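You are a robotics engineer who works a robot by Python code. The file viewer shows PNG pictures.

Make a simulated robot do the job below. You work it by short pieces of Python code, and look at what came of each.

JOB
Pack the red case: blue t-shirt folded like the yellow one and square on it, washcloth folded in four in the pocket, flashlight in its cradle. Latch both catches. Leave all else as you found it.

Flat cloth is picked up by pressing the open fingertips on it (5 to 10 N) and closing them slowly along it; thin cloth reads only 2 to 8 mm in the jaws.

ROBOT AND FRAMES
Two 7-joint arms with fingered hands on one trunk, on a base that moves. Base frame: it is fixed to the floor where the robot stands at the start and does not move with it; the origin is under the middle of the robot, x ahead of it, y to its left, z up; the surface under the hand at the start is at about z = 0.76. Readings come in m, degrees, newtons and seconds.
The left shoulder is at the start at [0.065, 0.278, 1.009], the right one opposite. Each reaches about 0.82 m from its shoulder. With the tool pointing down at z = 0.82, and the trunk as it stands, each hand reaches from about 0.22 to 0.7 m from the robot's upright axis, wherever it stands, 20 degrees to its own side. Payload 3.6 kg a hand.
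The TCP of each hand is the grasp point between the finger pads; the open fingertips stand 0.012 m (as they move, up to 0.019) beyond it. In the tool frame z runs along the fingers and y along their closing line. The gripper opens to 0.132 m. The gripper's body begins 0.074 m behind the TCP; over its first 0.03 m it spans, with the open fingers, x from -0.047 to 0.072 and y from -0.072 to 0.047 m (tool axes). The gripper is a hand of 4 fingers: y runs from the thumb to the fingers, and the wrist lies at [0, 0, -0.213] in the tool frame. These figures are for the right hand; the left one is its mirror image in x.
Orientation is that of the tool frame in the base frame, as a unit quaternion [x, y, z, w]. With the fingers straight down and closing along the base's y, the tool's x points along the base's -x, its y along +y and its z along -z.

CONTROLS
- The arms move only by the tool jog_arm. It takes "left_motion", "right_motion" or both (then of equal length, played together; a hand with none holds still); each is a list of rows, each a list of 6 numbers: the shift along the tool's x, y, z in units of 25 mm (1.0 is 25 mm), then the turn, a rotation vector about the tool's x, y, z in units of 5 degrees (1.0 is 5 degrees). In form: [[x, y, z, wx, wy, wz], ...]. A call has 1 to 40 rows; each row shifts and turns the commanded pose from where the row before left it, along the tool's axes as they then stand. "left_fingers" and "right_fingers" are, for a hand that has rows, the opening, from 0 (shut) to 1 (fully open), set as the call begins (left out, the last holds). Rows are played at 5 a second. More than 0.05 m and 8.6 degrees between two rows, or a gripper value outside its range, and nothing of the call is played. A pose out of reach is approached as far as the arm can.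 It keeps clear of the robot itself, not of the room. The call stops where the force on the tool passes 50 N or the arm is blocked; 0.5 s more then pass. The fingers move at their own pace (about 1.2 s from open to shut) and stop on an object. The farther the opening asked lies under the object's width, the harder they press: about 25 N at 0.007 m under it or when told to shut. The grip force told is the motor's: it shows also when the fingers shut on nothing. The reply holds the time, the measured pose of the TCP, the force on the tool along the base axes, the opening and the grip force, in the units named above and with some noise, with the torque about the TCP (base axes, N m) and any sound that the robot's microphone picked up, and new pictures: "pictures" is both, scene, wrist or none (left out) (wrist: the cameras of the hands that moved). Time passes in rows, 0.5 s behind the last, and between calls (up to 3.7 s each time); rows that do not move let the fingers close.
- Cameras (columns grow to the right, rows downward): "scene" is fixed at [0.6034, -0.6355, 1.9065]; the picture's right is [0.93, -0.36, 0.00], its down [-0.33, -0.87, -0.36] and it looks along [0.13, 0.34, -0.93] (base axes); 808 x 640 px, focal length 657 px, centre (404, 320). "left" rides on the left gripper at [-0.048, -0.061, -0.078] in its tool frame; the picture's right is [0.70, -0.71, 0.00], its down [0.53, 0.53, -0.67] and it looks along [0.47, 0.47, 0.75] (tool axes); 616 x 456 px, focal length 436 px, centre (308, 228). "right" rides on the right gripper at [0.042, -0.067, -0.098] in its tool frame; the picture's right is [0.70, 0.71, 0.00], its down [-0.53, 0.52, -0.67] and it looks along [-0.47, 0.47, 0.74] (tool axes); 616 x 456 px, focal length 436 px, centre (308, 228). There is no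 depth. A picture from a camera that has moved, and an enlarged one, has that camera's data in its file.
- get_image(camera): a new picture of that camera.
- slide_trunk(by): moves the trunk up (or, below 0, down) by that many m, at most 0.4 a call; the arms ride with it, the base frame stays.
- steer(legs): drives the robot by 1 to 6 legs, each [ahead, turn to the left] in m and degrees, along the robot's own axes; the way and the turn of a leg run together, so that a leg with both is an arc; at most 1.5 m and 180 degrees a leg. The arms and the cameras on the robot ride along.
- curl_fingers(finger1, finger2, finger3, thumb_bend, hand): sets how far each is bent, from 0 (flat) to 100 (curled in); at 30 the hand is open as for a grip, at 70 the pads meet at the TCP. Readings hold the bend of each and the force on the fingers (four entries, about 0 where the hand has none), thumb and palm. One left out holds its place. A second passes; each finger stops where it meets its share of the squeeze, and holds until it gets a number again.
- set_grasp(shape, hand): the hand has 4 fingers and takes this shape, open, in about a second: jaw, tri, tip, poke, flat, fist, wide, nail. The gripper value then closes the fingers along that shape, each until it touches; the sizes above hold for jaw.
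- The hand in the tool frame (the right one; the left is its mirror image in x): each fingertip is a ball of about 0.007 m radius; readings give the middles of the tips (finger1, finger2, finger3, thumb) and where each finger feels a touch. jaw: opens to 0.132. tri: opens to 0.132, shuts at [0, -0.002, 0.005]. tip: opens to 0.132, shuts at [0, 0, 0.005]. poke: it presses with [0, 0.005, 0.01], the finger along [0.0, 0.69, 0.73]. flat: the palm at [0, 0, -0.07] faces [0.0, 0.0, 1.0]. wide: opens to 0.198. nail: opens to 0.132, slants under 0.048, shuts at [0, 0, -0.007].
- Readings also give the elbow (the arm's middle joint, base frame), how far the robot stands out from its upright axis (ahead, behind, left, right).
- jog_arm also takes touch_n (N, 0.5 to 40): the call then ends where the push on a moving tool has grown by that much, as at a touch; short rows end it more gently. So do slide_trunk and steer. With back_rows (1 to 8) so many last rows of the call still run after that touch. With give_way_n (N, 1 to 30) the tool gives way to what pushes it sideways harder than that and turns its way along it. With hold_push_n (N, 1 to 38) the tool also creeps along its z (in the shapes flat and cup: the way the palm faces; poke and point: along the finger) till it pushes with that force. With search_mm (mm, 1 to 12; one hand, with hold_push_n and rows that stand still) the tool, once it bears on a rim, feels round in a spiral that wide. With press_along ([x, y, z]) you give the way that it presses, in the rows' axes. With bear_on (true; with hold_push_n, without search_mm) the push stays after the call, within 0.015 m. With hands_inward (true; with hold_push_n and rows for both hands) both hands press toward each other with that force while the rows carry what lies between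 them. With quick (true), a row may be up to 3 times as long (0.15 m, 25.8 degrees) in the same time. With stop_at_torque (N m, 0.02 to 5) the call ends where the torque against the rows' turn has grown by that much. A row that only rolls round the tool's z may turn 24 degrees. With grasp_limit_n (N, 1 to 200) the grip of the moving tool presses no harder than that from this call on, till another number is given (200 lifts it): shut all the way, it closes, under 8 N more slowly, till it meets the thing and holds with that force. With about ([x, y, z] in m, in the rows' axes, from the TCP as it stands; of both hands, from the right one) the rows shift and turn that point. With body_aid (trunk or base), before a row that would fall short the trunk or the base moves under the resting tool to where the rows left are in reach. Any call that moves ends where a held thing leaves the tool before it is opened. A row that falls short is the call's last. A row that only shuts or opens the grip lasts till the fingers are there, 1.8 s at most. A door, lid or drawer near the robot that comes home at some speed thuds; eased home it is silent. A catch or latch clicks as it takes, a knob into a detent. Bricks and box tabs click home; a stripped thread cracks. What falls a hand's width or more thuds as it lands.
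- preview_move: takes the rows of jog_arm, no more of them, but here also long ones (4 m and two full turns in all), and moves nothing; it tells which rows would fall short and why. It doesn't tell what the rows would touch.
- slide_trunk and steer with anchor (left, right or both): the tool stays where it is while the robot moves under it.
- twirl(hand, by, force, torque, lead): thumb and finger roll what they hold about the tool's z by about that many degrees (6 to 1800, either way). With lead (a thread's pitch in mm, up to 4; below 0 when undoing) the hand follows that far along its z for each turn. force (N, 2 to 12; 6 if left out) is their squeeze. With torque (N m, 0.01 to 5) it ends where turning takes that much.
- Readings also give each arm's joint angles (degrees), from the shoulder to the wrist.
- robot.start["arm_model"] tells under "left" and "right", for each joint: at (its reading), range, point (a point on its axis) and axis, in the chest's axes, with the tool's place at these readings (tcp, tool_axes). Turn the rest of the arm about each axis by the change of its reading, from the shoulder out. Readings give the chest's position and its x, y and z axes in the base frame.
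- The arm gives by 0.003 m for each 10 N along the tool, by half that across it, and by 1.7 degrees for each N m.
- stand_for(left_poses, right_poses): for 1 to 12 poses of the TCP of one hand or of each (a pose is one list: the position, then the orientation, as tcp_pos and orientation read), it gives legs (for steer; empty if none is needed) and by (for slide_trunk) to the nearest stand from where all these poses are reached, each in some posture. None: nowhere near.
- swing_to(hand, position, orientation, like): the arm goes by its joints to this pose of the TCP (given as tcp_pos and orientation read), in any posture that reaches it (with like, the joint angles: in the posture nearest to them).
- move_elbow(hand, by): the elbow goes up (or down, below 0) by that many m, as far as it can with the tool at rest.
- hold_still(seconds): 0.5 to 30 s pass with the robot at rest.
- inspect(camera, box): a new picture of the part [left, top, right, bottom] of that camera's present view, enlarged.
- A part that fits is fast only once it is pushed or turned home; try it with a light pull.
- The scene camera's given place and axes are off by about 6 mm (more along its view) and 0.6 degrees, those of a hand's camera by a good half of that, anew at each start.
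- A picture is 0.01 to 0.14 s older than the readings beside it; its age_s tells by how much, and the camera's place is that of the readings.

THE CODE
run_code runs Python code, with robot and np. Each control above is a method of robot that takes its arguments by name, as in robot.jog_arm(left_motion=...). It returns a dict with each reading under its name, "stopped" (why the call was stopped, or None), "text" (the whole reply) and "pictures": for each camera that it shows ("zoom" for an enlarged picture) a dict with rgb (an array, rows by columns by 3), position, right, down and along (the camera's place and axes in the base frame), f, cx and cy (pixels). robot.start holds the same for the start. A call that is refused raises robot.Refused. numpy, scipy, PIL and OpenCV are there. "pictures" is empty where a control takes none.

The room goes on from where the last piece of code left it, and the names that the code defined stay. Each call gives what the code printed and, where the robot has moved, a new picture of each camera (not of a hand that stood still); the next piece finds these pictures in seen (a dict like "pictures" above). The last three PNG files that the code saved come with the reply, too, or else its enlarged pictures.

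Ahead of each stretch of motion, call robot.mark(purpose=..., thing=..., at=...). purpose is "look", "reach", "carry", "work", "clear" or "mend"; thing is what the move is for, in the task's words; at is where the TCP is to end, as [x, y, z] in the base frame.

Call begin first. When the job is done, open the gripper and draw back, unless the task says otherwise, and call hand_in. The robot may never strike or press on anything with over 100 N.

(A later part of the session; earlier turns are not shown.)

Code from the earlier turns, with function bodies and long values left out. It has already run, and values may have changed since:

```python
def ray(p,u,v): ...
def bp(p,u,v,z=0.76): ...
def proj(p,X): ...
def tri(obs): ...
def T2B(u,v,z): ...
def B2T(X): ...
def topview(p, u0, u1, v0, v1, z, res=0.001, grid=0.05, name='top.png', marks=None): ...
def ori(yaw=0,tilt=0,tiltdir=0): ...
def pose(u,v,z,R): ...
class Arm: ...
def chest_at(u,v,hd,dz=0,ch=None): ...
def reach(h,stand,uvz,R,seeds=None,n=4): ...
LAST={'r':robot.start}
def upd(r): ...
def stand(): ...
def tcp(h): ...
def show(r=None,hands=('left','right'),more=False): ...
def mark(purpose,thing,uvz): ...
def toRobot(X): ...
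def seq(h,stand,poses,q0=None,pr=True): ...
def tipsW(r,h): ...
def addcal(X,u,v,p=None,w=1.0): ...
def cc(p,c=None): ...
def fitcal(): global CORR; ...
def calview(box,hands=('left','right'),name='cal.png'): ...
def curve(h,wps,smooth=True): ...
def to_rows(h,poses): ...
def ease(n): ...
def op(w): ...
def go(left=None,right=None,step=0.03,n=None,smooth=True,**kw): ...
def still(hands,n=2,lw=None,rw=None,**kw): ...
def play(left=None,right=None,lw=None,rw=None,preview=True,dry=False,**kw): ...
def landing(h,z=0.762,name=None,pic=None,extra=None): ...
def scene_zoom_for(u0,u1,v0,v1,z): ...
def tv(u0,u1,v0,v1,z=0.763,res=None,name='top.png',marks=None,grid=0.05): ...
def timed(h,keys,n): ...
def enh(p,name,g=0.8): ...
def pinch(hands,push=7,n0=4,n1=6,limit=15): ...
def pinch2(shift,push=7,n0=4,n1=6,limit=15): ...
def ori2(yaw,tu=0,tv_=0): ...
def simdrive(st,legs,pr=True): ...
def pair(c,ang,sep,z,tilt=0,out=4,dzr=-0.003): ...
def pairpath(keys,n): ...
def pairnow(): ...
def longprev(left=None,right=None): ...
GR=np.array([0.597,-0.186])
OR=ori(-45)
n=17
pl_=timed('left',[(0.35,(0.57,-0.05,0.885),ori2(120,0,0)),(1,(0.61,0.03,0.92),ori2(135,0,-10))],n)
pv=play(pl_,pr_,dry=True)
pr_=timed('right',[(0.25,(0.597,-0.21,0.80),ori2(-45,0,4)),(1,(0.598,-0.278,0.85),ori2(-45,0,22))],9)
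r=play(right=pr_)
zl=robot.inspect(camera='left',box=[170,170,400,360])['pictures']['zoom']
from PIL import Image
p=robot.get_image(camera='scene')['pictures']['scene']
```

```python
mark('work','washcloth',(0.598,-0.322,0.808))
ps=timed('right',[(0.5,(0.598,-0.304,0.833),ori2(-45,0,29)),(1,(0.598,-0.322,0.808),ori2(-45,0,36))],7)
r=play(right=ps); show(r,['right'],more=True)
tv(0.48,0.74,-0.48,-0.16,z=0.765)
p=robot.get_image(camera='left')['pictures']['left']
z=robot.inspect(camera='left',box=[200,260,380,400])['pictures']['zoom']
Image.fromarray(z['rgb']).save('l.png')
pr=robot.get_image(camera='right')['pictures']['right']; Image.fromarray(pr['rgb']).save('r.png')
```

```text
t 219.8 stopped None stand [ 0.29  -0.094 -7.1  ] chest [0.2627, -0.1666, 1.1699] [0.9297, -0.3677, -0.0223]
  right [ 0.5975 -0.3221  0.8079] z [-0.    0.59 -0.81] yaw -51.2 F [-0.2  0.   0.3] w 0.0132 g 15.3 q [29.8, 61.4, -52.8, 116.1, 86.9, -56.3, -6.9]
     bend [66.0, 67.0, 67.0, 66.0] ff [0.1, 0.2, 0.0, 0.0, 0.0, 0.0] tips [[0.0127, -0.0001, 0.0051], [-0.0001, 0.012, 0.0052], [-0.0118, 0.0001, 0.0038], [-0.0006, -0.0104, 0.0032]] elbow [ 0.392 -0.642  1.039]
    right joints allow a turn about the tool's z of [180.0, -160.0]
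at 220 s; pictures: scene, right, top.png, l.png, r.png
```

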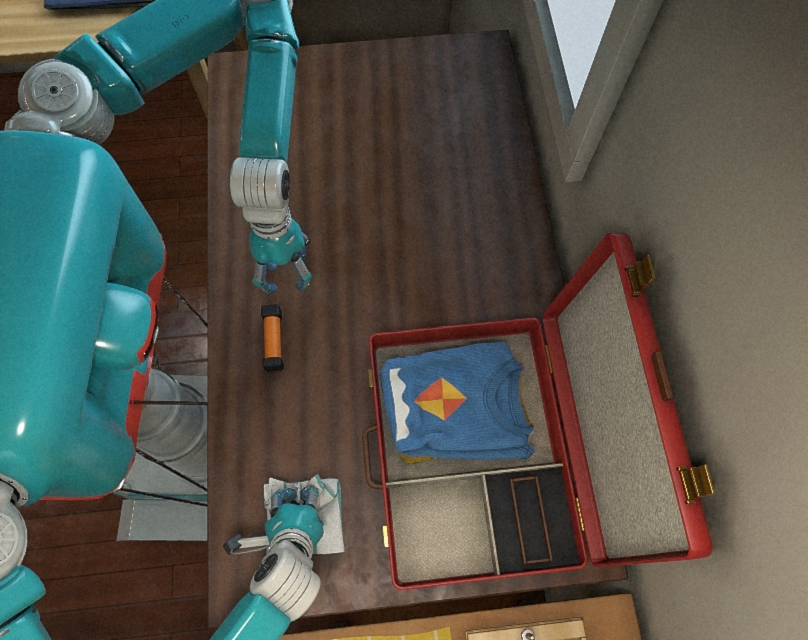

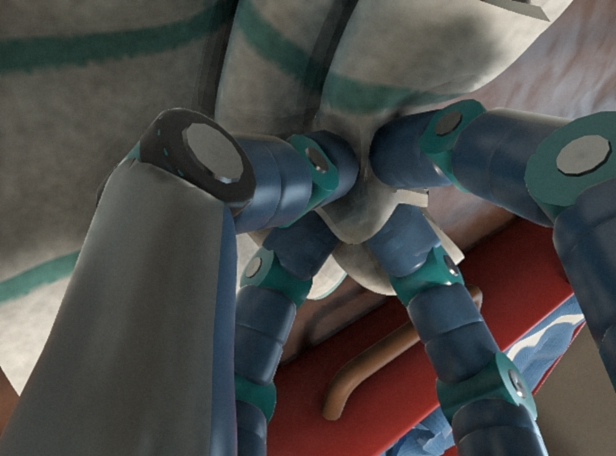

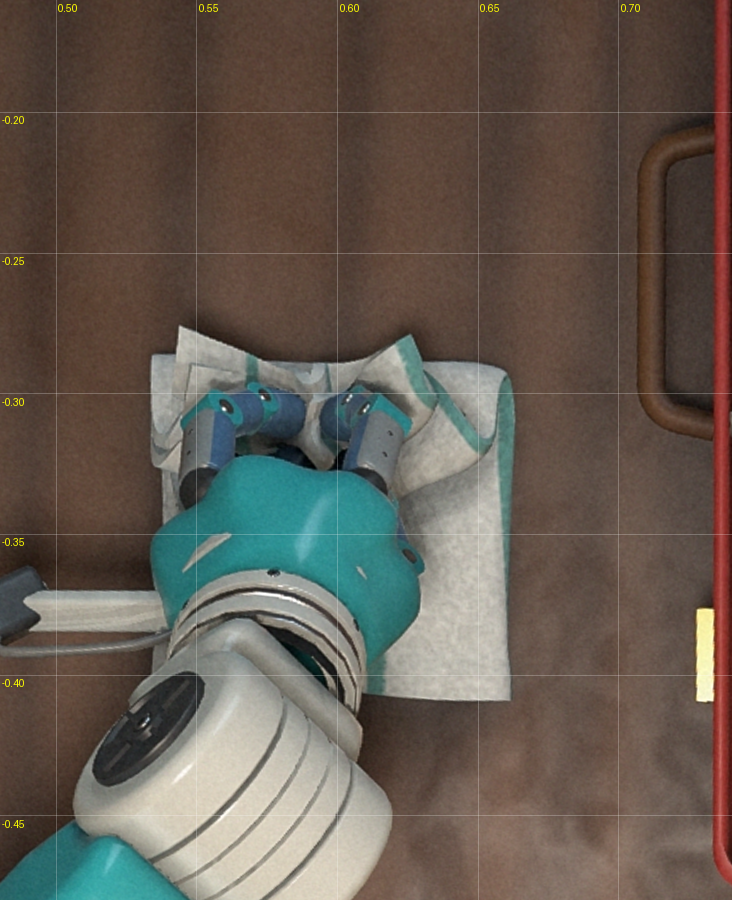

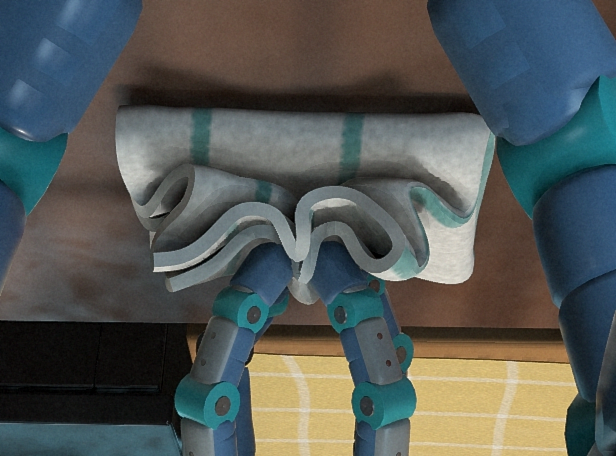

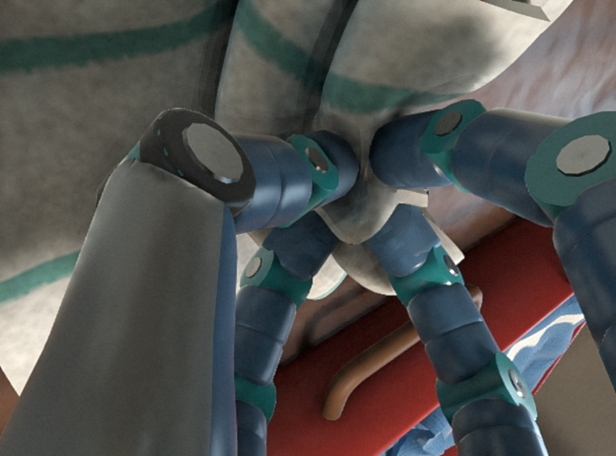

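```python
for j in robot.start['arm_model']['right']['joints'] if 'joints' in robot.start['arm_model']['right'] else []: print(j['range'])
for t,z,v in [(55,0.806,-0.335),(65,0.808,-0.342),(75,0.812,-0.348)]:
    ps=timed('right',[(1,(0.598,v,z),ori2(-45,0,t))],8)
    print(t,end=' '); play(right=ps,dry=True)
tv(0.4,1.1,-0.75,-0.35,z=0.76)
print(robot.start['arm_model']['right'].keys())
```

```text
55 8 rows: every row is in reach

65 8 rows: every row is in reach

75 8 rows: every row is in reach

dict_keys(['at', 'range', 'point', 'axis', 'slides', 'tcp', 'tool_axes'])
at 220 s; pictures: scene, top.png
```

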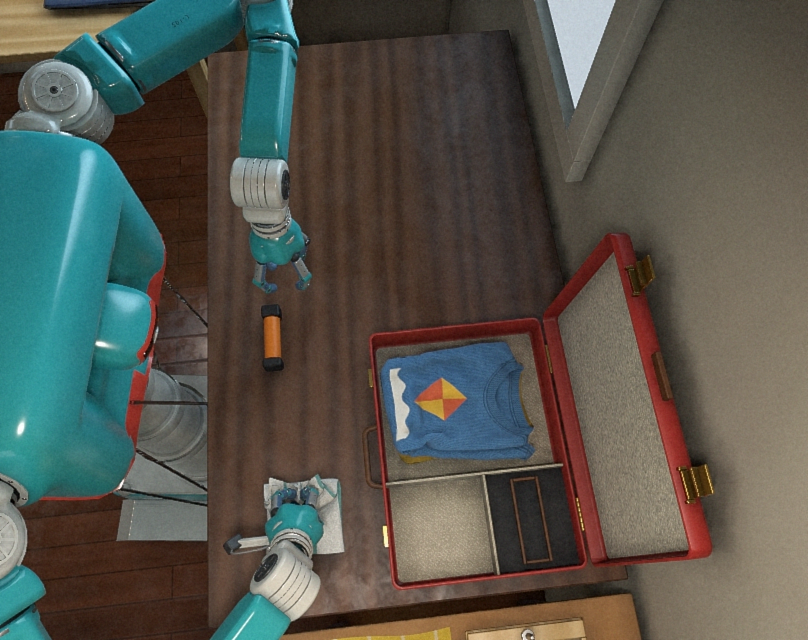

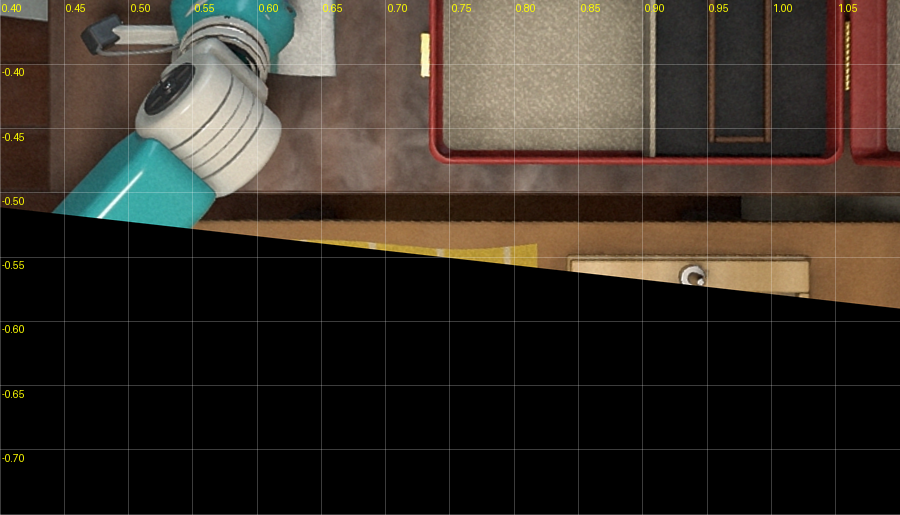

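```python
mark('work','washcloth',(0.598,-0.342,0.81))
ps=timed('right',[(1,(0.598,-0.342,0.81),ori2(-45,0,72))],7)
r=play(right=ps); show(r,['right'],more=True)
tv(0.48,0.74,-0.48,-0.16,z=0.765)
z=robot.inspect(camera='left',box=[200,260,380,400])['pictures']['zoom']
Image.fromarray(z['rgb']).save('l.png')
```

```text
t 221.6 stopped None stand [ 0.29  -0.094 -7.1  ] chest [0.2629, -0.1665, 1.1699] [0.9297, -0.3676, -0.0225]
  right [ 0.5985 -0.3423  0.8102] z [ 0.    0.95 -0.31] yaw -72.9 F [-0.4 -0.4 -0.2] w 0.0132 g 14.9 q [13.0, 52.6, -36.3, 92.0, 128.5, -65.6, -55.9]
     bend [66.0, 67.0, 68.0, 66.0] ff [0.0, 0.0, 0.0, 0.0, 0.1, 0.0] tips [[0.0127, -0.0001, 0.0051], [-0.0001, 0.012, 0.0052], [-0.0118, 0.0001, 0.0038], [0.0001, -0.009, 0.0033]] elbow [ 0.336 -0.619  0.978]
    right joints allow a turn about the tool's z of [250.0, -120.0]
at 222 s; pictures: scene, right, top.png, l.png
```

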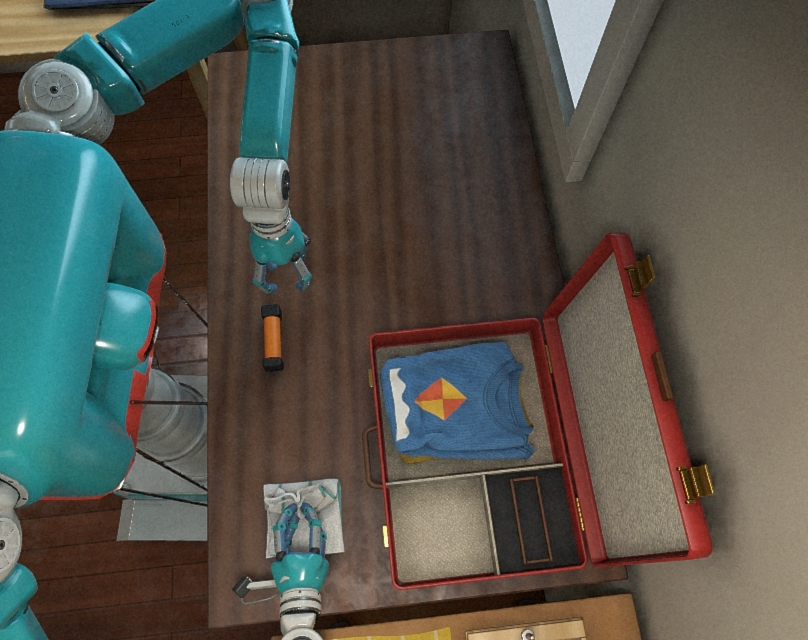

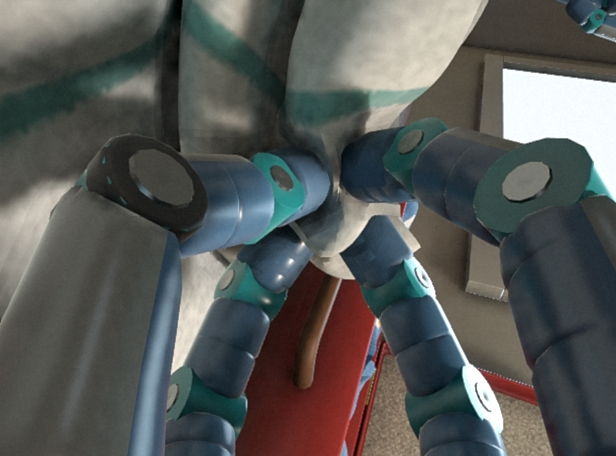

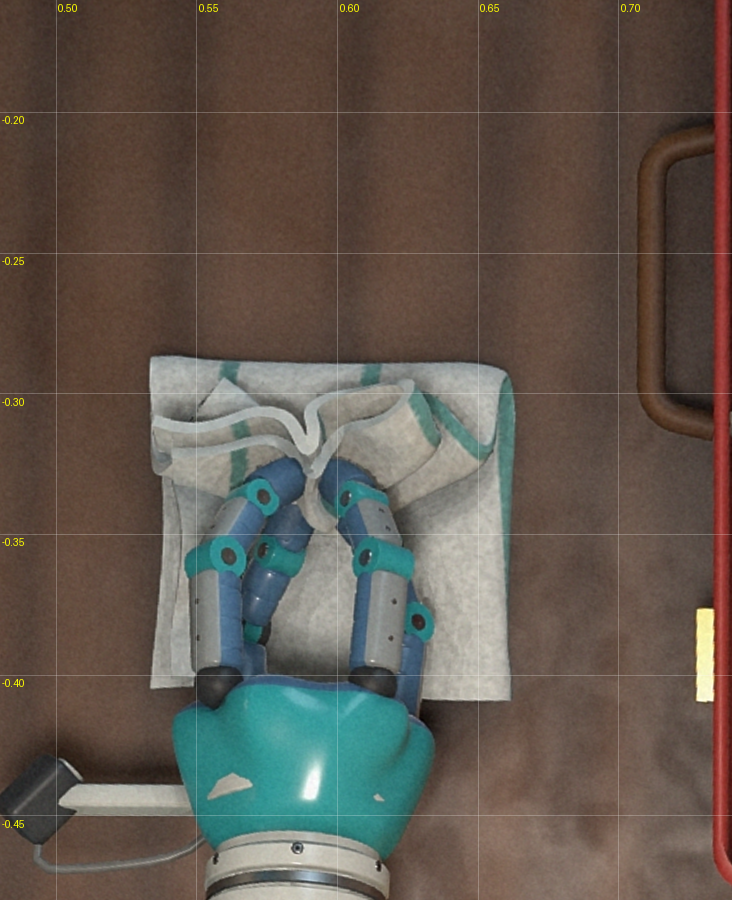

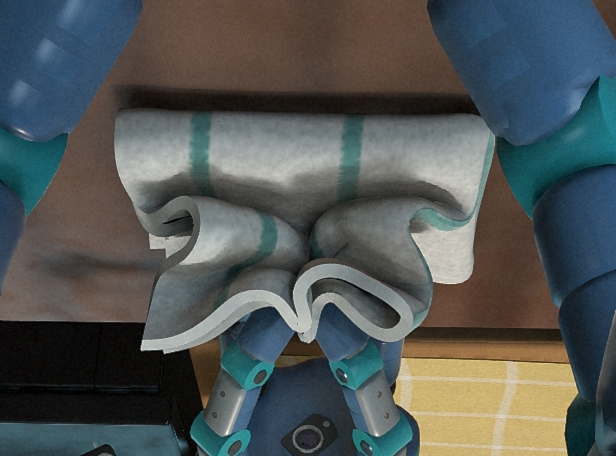

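```python
mark('work','washcloth',(0.600,-0.356,0.804))
ps=timed('right',[(1,(0.600,-0.356,0.804),ori2(-45,0,74))],2)
r=play(right=ps); show(r,['right'])
tv(0.48,0.74,-0.48,-0.16,z=0.765,name='top0.png')
z=robot.inspect(camera='left',box=[200,260,380,400])['pictures']['zoom']
Image.fromarray(z['rgb']).save('l.png')
```

```text
t 222.4 stopped None stand [ 0.29  -0.094 -7.1  ] chest [0.2628, -0.1665, 1.1704] [0.9297, -0.3676, -0.0223]
  right [ 0.5994 -0.3558  0.8039] z [ 0.    0.96 -0.27] yaw -74.8 F [-0.6 -0.2 -0.1] w 0.0132 g 15.1 q [13.2, 51.9, -36.4, 87.2, 131.6, -68.9, -60.1]
    right joints allow a turn about the tool's z of [250.0, -120.0]
at 222 s; pictures: scene, right, top0.png, l.png
```

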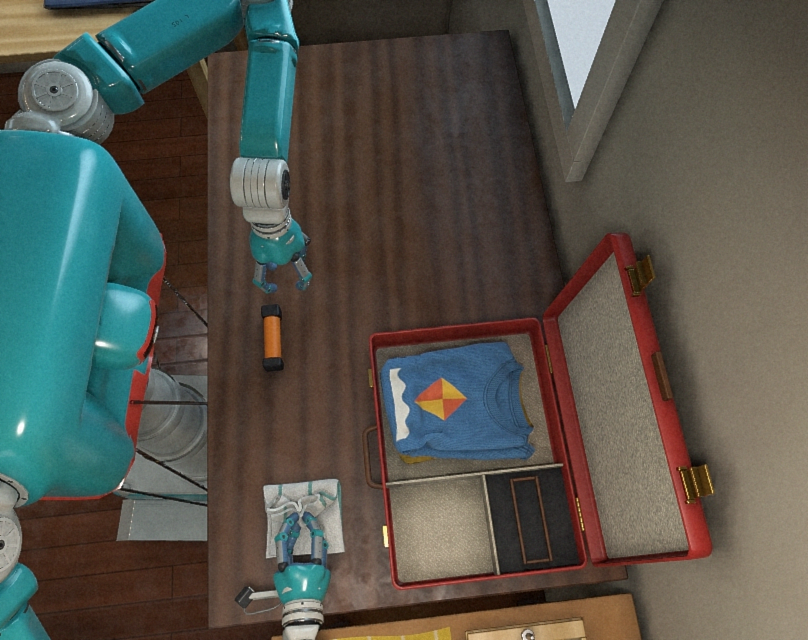

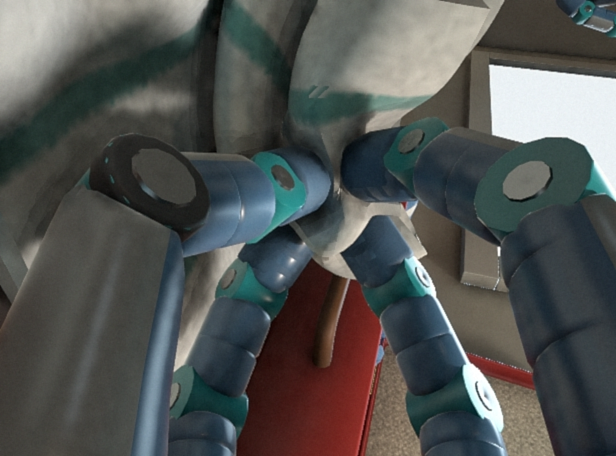

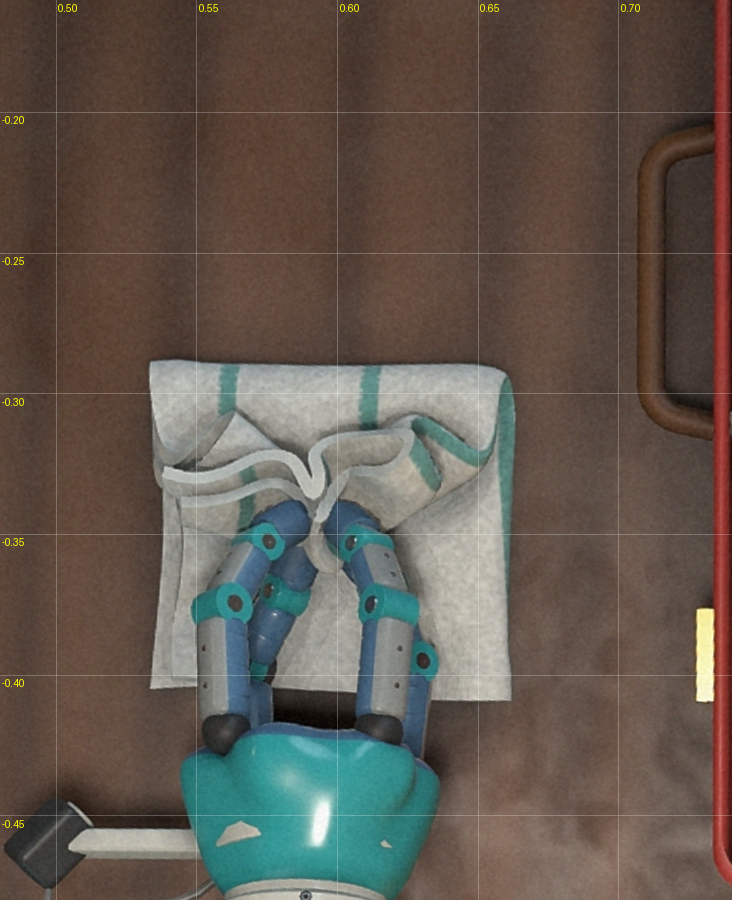

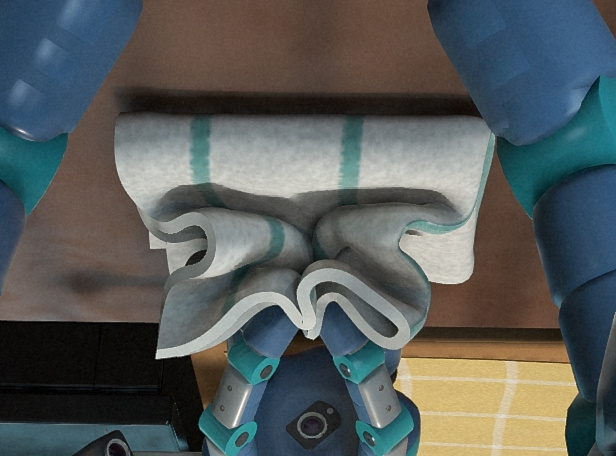

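```python
mark('clear','washcloth',(0.600,-0.425,0.86))
ps=[(np.array(p),R) for p,R in [((0.6,-0.357,0.806),ori2(-45,0,74)),((0.6,-0.367,0.811),ori2(-45,0,72)),((0.6,-0.39,0.82),ori2(-45,0,66)),((0.6,-0.412,0.835),ori2(-45,0,58)),((0.6,-0.423,0.85),ori2(-45,0,50)),((0.6,-0.425,0.86),ori2(-45,0,43))]]
r=play(right=ps,rw=0.048); show(r,['right'])
tv(0.48,0.74,-0.48,-0.16,z=0.768,name='top0.png')
z=robot.inspect(camera='left',box=[200,260,380,400])['pictures']['zoom']
Image.fromarray(z['rgb']).save('l.png')
```

```text
t 224.1 stopped None stand [ 0.29  -0.094 -7.1  ] chest [0.2628, -0.1666, 1.1696] [0.9297, -0.3676, -0.0225]
  right [ 0.6005 -0.425   0.8596] z [-0.    0.68 -0.73] yaw -53.8 F [ 0.  -0.4 -0.5] w 0.0478 g 0.2 q [21.9, 74.7, -39.0, 108.8, 114.0, -61.9, -33.1]
    right joints allow a turn about the tool's z of [220.0, -140.0]
at 224 s; pictures: scene, right, top0.png, l.png
```

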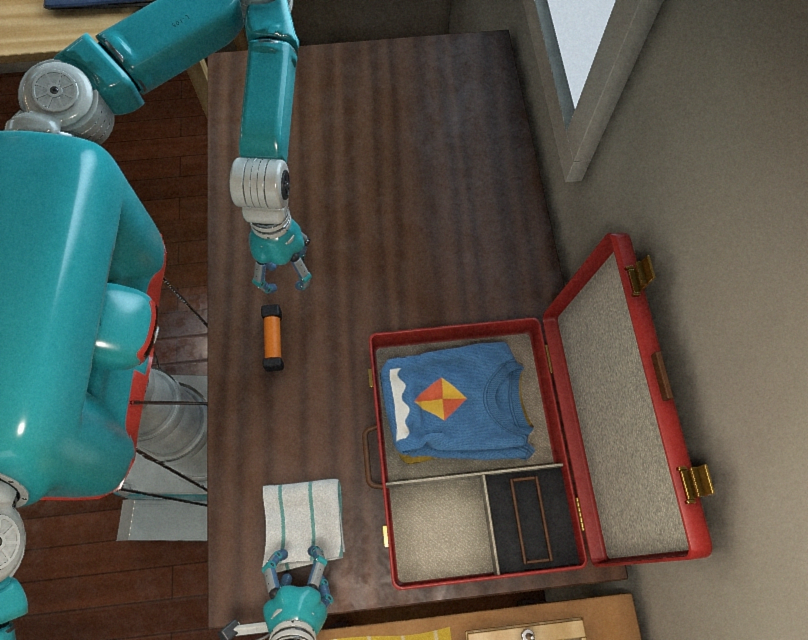

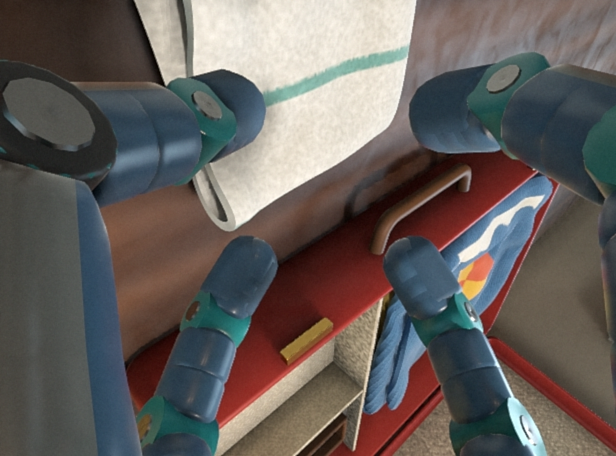

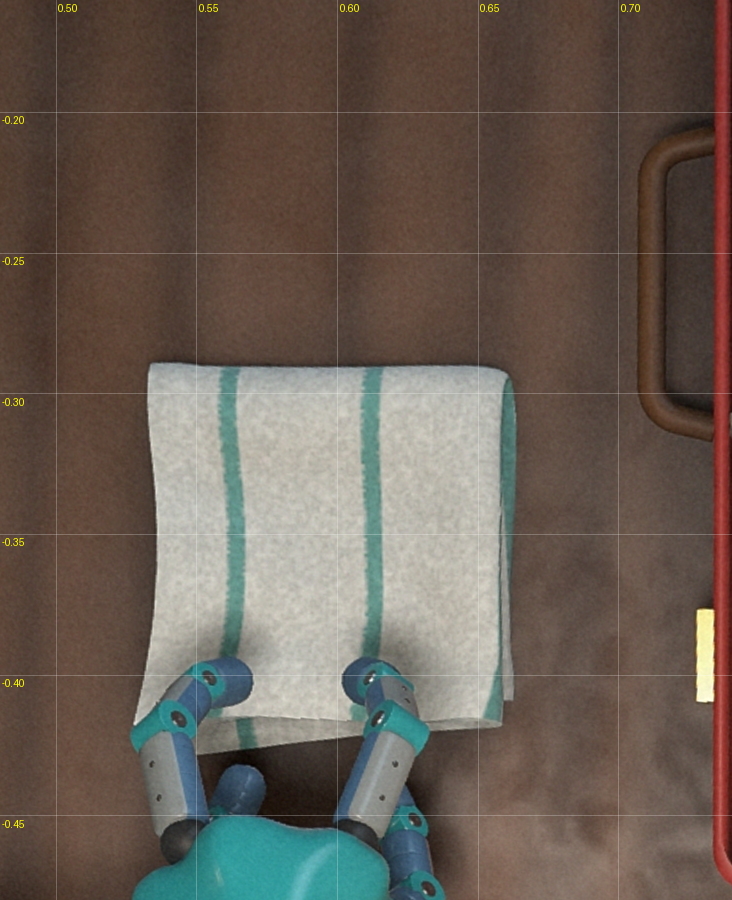

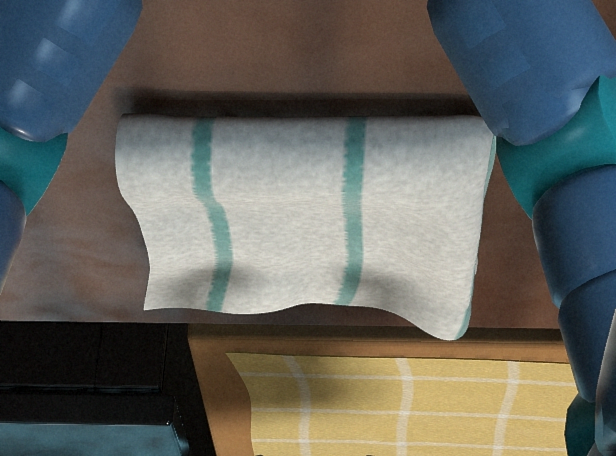

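```python
for p,R in [((0.597,-0.303,0.78),ori2(-45,0,-14))]:
    pass
way=[((0.597,-0.303,0.78),ori2(-45,0,-14)),((0.62,-0.36,0.90),ori2(-80,0,0)),((0.70,-0.393,0.93),ori2(-135,5,0)),((0.80,-0.393,0.90),ori2(-135,15,0)),((0.875,-0.393,0.795),ori2(-135,25,0))]
print(longprev(None,[(np.array(p),R) for p,R in way]))
tv(0.68,1.08,-0.52,-0.26,z=0.765)
```

```text
every row is in reach

None
at 224 s; pictures: scene, top.png
```

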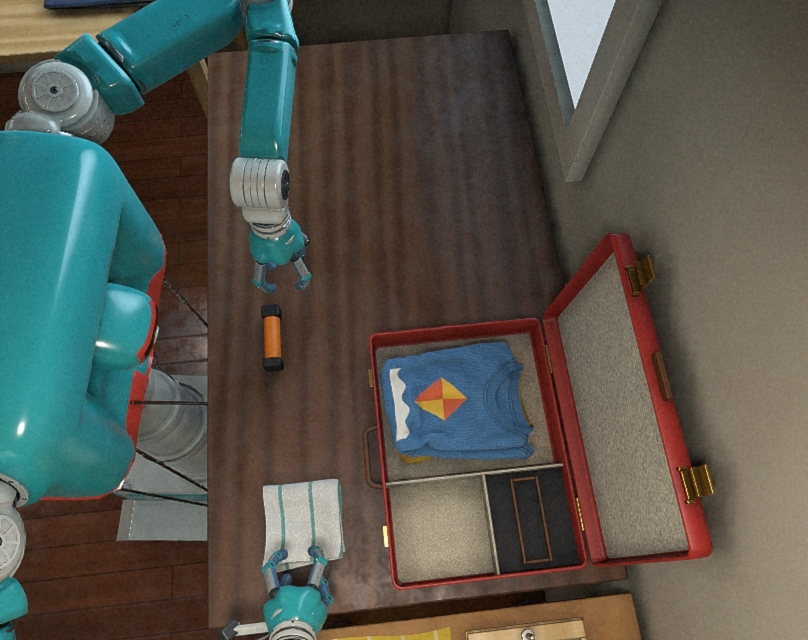

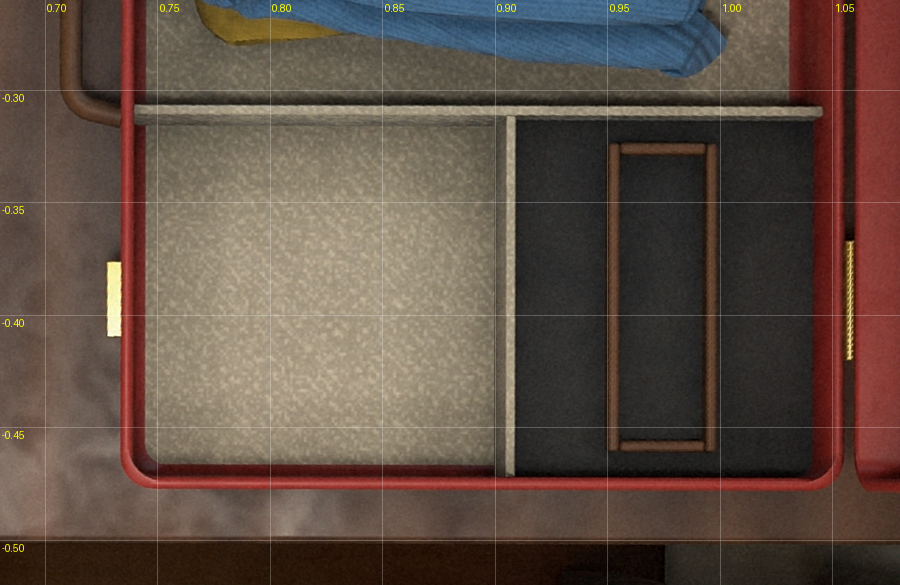

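```python
mark('reach','washcloth',(0.597,-0.303,0.781))
ps=timed('right',[(0.6,(0.598,-0.33,0.84),ori2(-45,0,8)),(1,(0.597,-0.303,0.80),ori2(-45,0,-14))],10)
r=play(right=ps,rw=0.052); show(r,['right'],more=True)
landing('right',z=0.768)
z=robot.inspect(camera='left',box=[200,240,380,380])['pictures']['zoom']
Image.fromarray(z['rgb']).save('l.png')
tv(0.48,0.74,-0.48,-0.16,z=0.768,name='top0.png')
print([B2T(x).round(4) for x in tipsW(LAST['r'],'right')])
```

```text
t 226.6 stopped None stand [ 0.29  -0.094 -7.1  ] chest [0.263, -0.1666, 1.1696] [0.9297, -0.3676, -0.0226]
  right [ 0.5967 -0.3028  0.8   ] z [ 0.   -0.24 -0.97] yaw -45.6 F [-0.4  0.3  0.3] w 0.052 g 0.2 q [55.8, 37.3, -76.8, 116.7, 58.1, -100.7, 37.1]
     bend [54.0, 54.0, 54.0, 54.0] ff [0.0, 0.1, 0.0, 0.1, 0.1, 0.0] tips [[0.0317, -0.0003, 0.0062], [-0.0003, 0.0327, 0.0052], [-0.0324, 0.0002, 0.0059], [0.0003, -0.0329, 0.0053]] elbow [ 0.533 -0.531  1.04 ]
    right joints allow a turn about the tool's z of [140.0, -220.0]
[array([ 0.5739, -0.2829,  0.7886]), array([ 0.6199, -0.2818,  0.7893]), array([ 0.6198, -0.3262,  0.7998]), array([ 0.5733, -0.3266,  0.8005])]
at 227 s; pictures: scene, right, right_land.png, l.png, top0.png
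```

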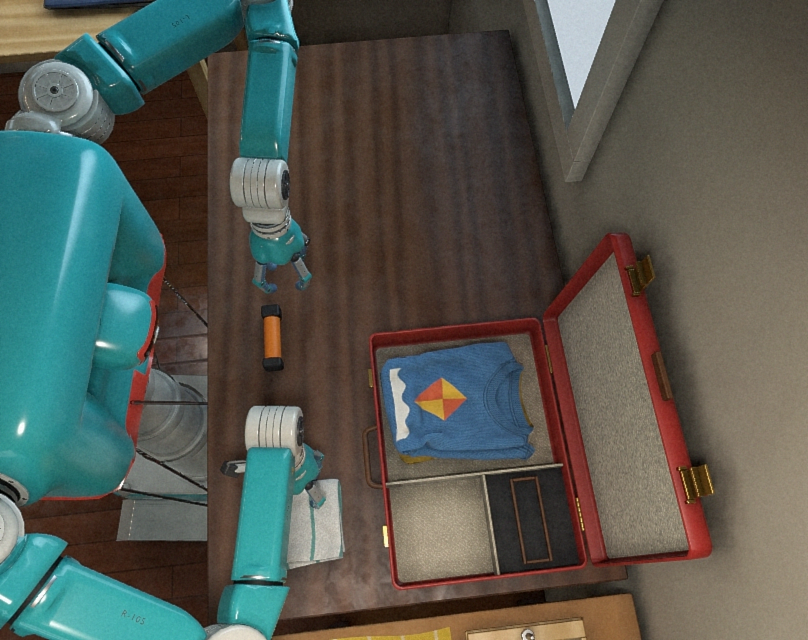

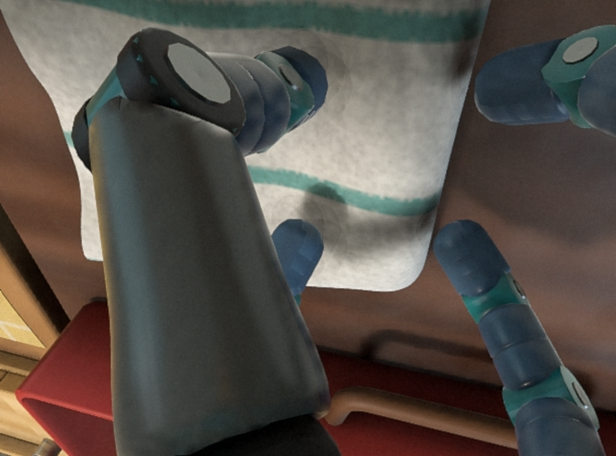

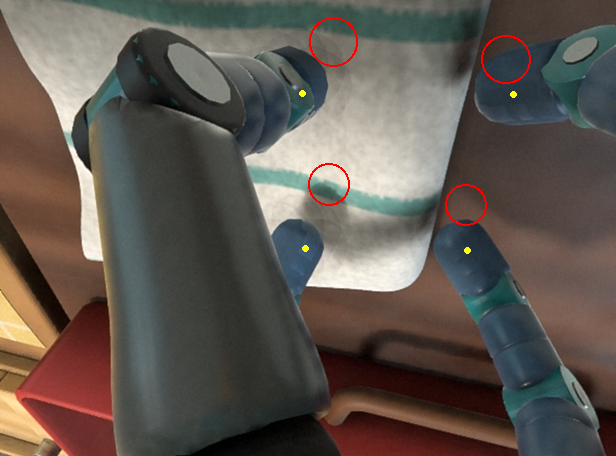

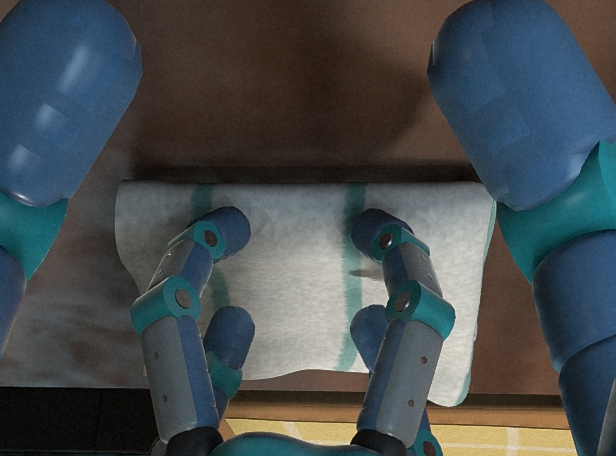

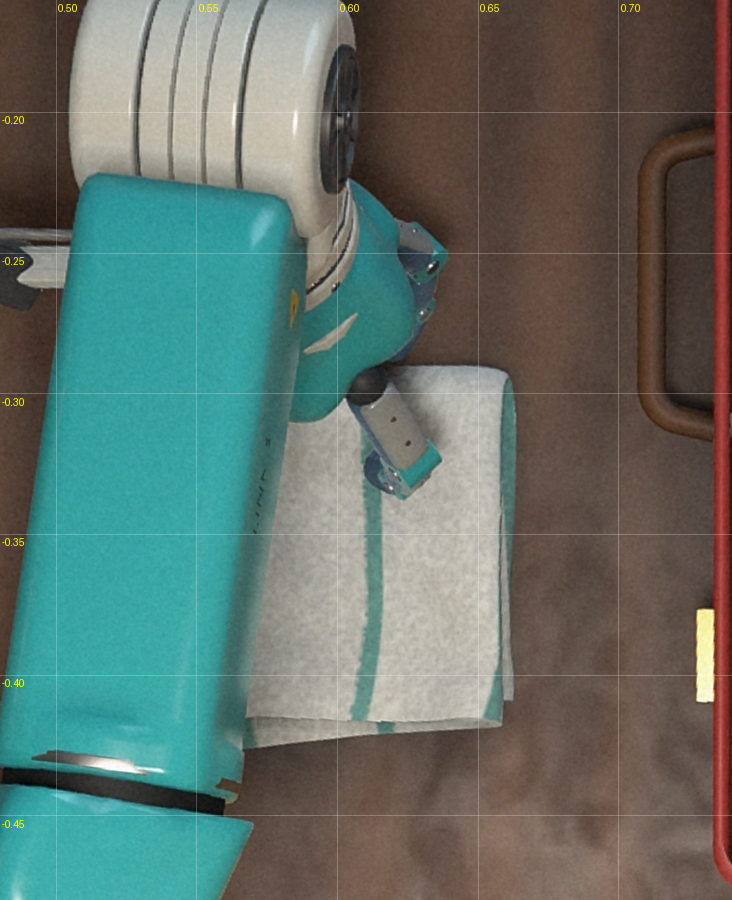

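```python
R=ori2(-45,0,-14)
r=play(right=[(np.array([0.597,-0.302,0.790]),R),(np.array([0.597,-0.3018,0.782]),R)]); show(r,['right'],more=True)
pinch2({'right':(0,-0.002)},push=8,limit=15)
z=robot.inspect(camera='left',box=[200,240,380,380])['pictures']['zoom']
Image.fromarray(z['rgb']).save('l.png')
tv(0.48,0.74,-0.48,-0.16,z=0.768,name='top0.png')
```

```text
t 227.3 stopped None stand [ 0.29  -0.094 -7.1  ] chest [0.263, -0.1665, 1.1697] [0.9297, -0.3676, -0.0226]
  right [ 0.597  -0.3019  0.7824] z [ 0.   -0.24 -0.97] yaw -45.6 F [0.3 0.2 0.6] w 0.052 g 0.0 q [54.5, 36.4, -78.0, 114.6, 55.9, -98.8, 36.3]
     bend [54.0, 54.0, 54.0, 54.0] ff [0.1, 0.0, 0.0, 0.0, 0.0, 0.0] tips [[0.0317, -0.0003, 0.0062], [-0.0003, 0.0327, 0.0052], [-0.0324, 0.0002, 0.0059], [0.0003, -0.0329, 0.0053]] elbow [ 0.53  -0.529  1.031]
    right joints allow a turn about the tool's z of [150.0, -220.0]
t 228.6 stopped None stand [ 0.29  -0.094 -7.1  ] chest [0.2628, -0.1662, 1.1697] [0.9297, -0.3677, -0.0223]
  right [ 0.5971 -0.3022  0.7776] z [ 0.   -0.24 -0.97] yaw -46.0 F [-0.1  0.8  7.2] w 0.0508 g 0.0 q [54.0, 36.4, -78.3, 114.0, 55.3, -98.1, 36.2]
t 230.3 stopped None stand [ 0.29  -0.094 -7.1  ] chest [0.2627, -0.1662, 1.1697] [0.9297, -0.3677, -0.0222]
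  right [ 0.5975 -0.3057  0.7764] z [ 0.   -0.25 -0.97] yaw -46.2 F [ 0.1 -0.2  7.9] w 0.0282 g 0.1 q [54.0, 36.7, -78.4, 113.9, 55.2, -98.2, 36.1]
t 231.0 stopped None stand [ 0.29  -0.094 -7.1  ] chest [0.2628, -0.1661, 1.1697] [0.9297, -0.3677, -0.0222]
  right [ 0.5978 -0.3051  0.7768] z [ 0.   -0.24 -0.97] yaw -46.0 F [ 0.3 -0.1  6.6] w 0.0224 g 14.2 q [54.0, 36.7, -78.3, 113.9, 55.2, -98.1, 36.0]
     bend [67.0, 68.0, 58.0, 59.0] ff [0.0, 0.0, 0.1, 0.0, 0.0, 0.0] tips [[0.0109, 0.0, 0.0055], [0.0004, 0.0047, 0.009], [-0.027, 0.0005, 0.005], [-0.0002, -0.0254, 0.0057]] elbow [ 0.527 -0.531  1.03 ]
at 231 s; pictures: scene, right, l.png, top0.png
```

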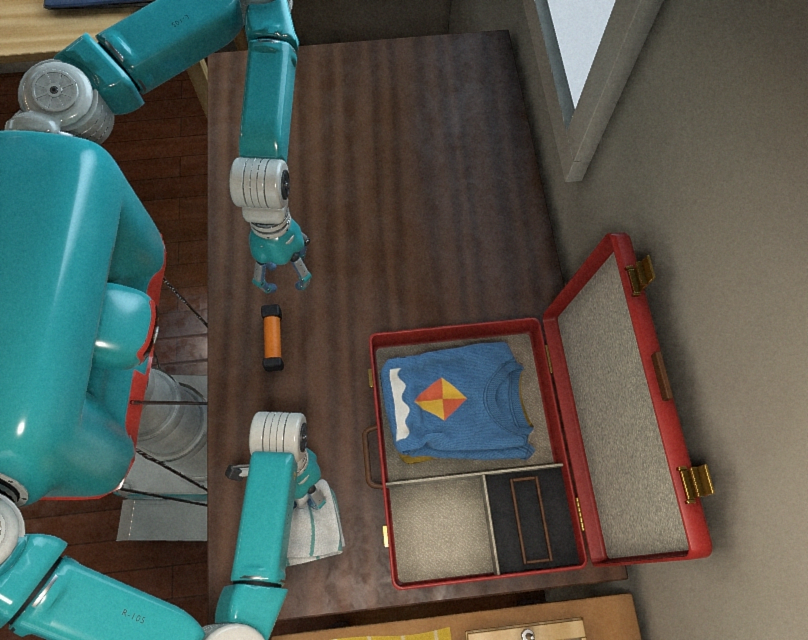

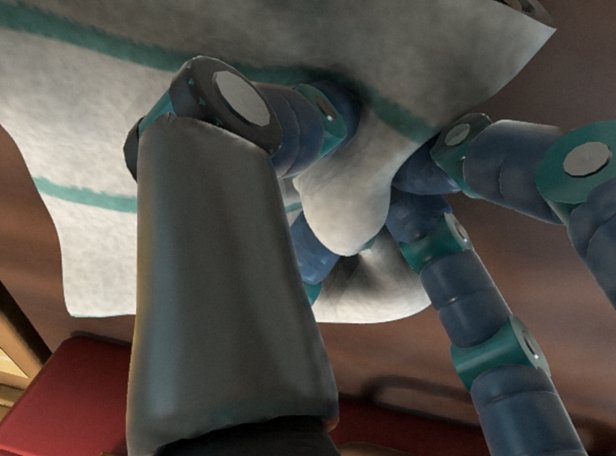

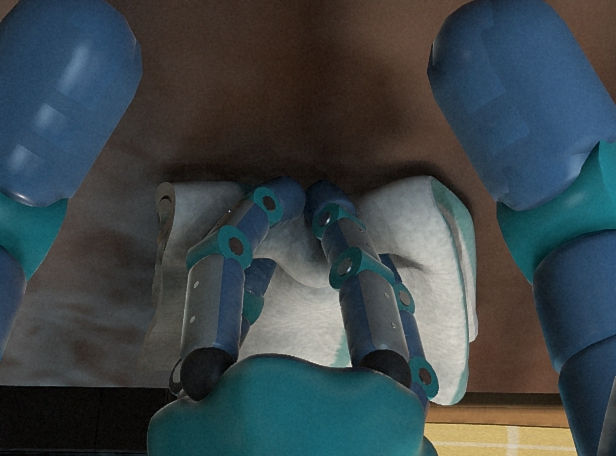

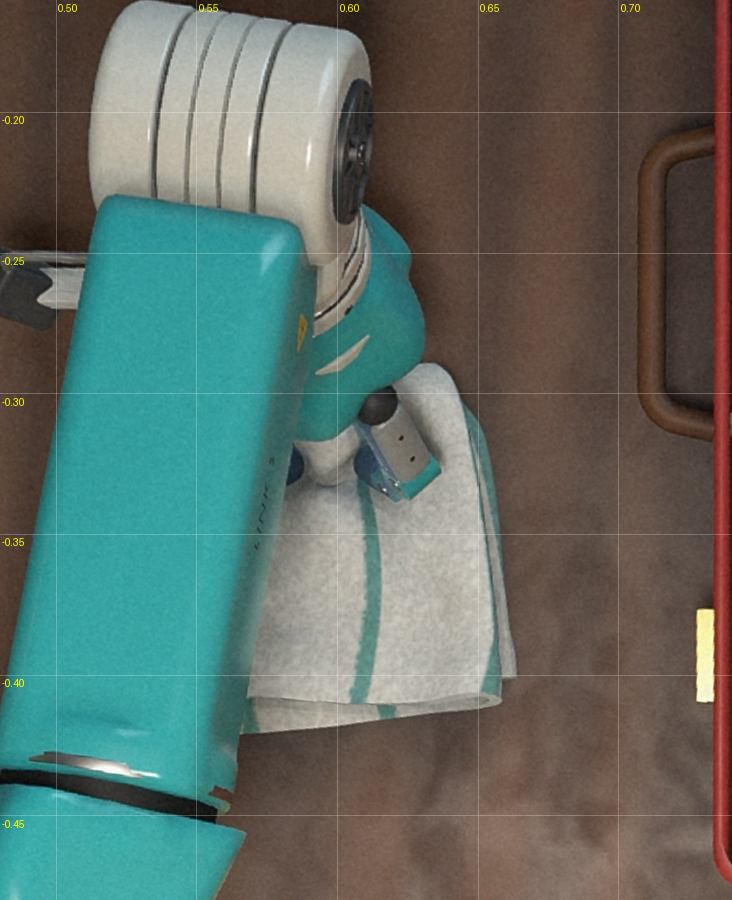

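```python
mark('carry','washcloth',(0.875,-0.392,0.795))
ps=timed('right',[(0.4,(0.598,-0.308,0.805),ori2(-45,0,-12)),(1,(0.602,-0.345,0.865),ori2(-55,0,-4))],7)
r=play(right=ps); show(r,['right'],more=True)
z=robot.inspect(camera='left',box=[180,270,400,440])['pictures']['zoom']
Image.fromarray(z['rgb']).save('l.png')
```

```text
t 233.2 stopped None stand [ 0.29  -0.094 -7.1  ] chest [0.2631, -0.1666, 1.1696] [0.9297, -0.3677, -0.0227]
  right [ 0.6014 -0.3457  0.8614] z [-0.   -0.06 -1.  ] yaw -55.2 F [ 0.2 -0.3 -0.4] w 0.0208 g 14.9 q [53.3, 53.0, -63.6, 126.4, 68.3, -95.3, 38.5]
     bend [70.0, 71.0, 62.0, 60.0] ff [0.0, 0.0, 0.0, 0.0, 0.1, 0.0] tips [[0.0078, 0.0004, 0.0052], [-0.0002, 0.0038, 0.0055], [-0.0207, 0.0004, 0.0037], [0.0003, -0.0217, 0.0052]] elbow [ 0.494 -0.601  1.078]
    right joints allow a turn about the tool's z of [140.0, -220.0]
at 233 s; pictures: scene, right, l.png
```

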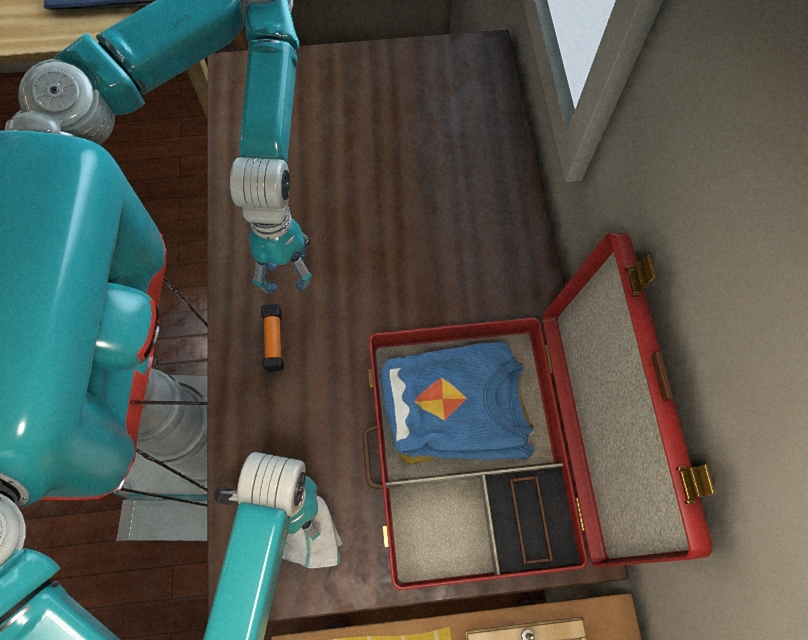

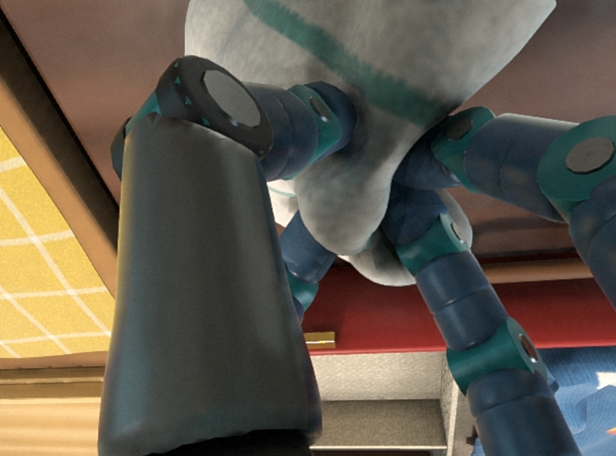

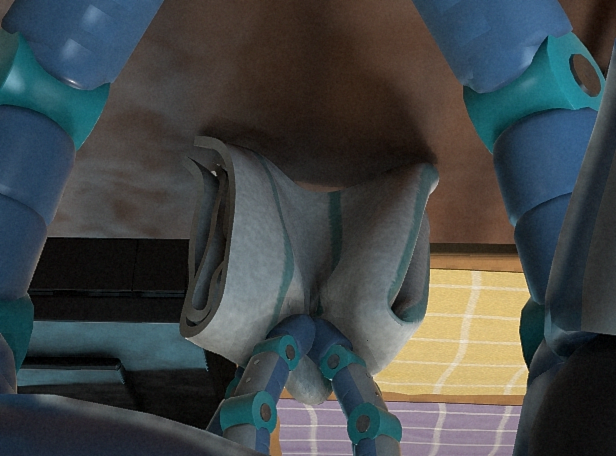

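```python
ps=timed('right',[(0.45,(0.615,-0.378,0.912),ori2(-85,0,0)),(1,(0.675,-0.392,0.93),ori2(-135,-3,0))],14)
r=play(right=ps); show(r,['right'],more=True)
z=robot.inspect(camera='left',box=[200,280,420,450])['pictures']['zoom']
Image.fromarray(z['rgb']).save('l.png')
tv(0.55,0.95,-0.52,-0.26,z=0.825)
ps=timed('right',[(0.4,(0.77,-0.392,0.908),ori2(-135,-5,0)),(0.72,(0.835,-0.392,0.85),ori2(-135,-3,0)),(1,(0.874,-0.392,0.80),ori2(-135,0,0))],14)
play(right=ps,dry=True)
```

```text
t 236.6 stopped None stand [ 0.29  -0.094 -7.1  ] chest [0.2633, -0.1666, 1.1697] [0.9297, -0.3677, -0.0229]
  right [ 0.675  -0.3918  0.9309] z [-0.05 -0.   -1.  ] yaw -135.0 F [-0.5  0.1 -0.1] w 0.02 g 14.9 q [56.3, 55.5, -49.2, 111.3, 80.5, -101.0, 100.1]
     bend [70.0, 74.0, 63.0, 61.0] ff [0.0, 0.0, 0.0, 0.1, 0.0, 0.0] tips [[0.0078, 0.0004, 0.0052], [0.0004, -0.0023, 0.0033], [-0.0198, -0.0002, 0.0034], [0.0003, -0.0214, 0.0049]] elbow [ 0.496 -0.608  1.104]
    right joints allow a turn about the tool's z of [70.0, -270.0]
14 rows: every row is in reach
at 237 s; pictures: scene, right, l.png, top.png
```

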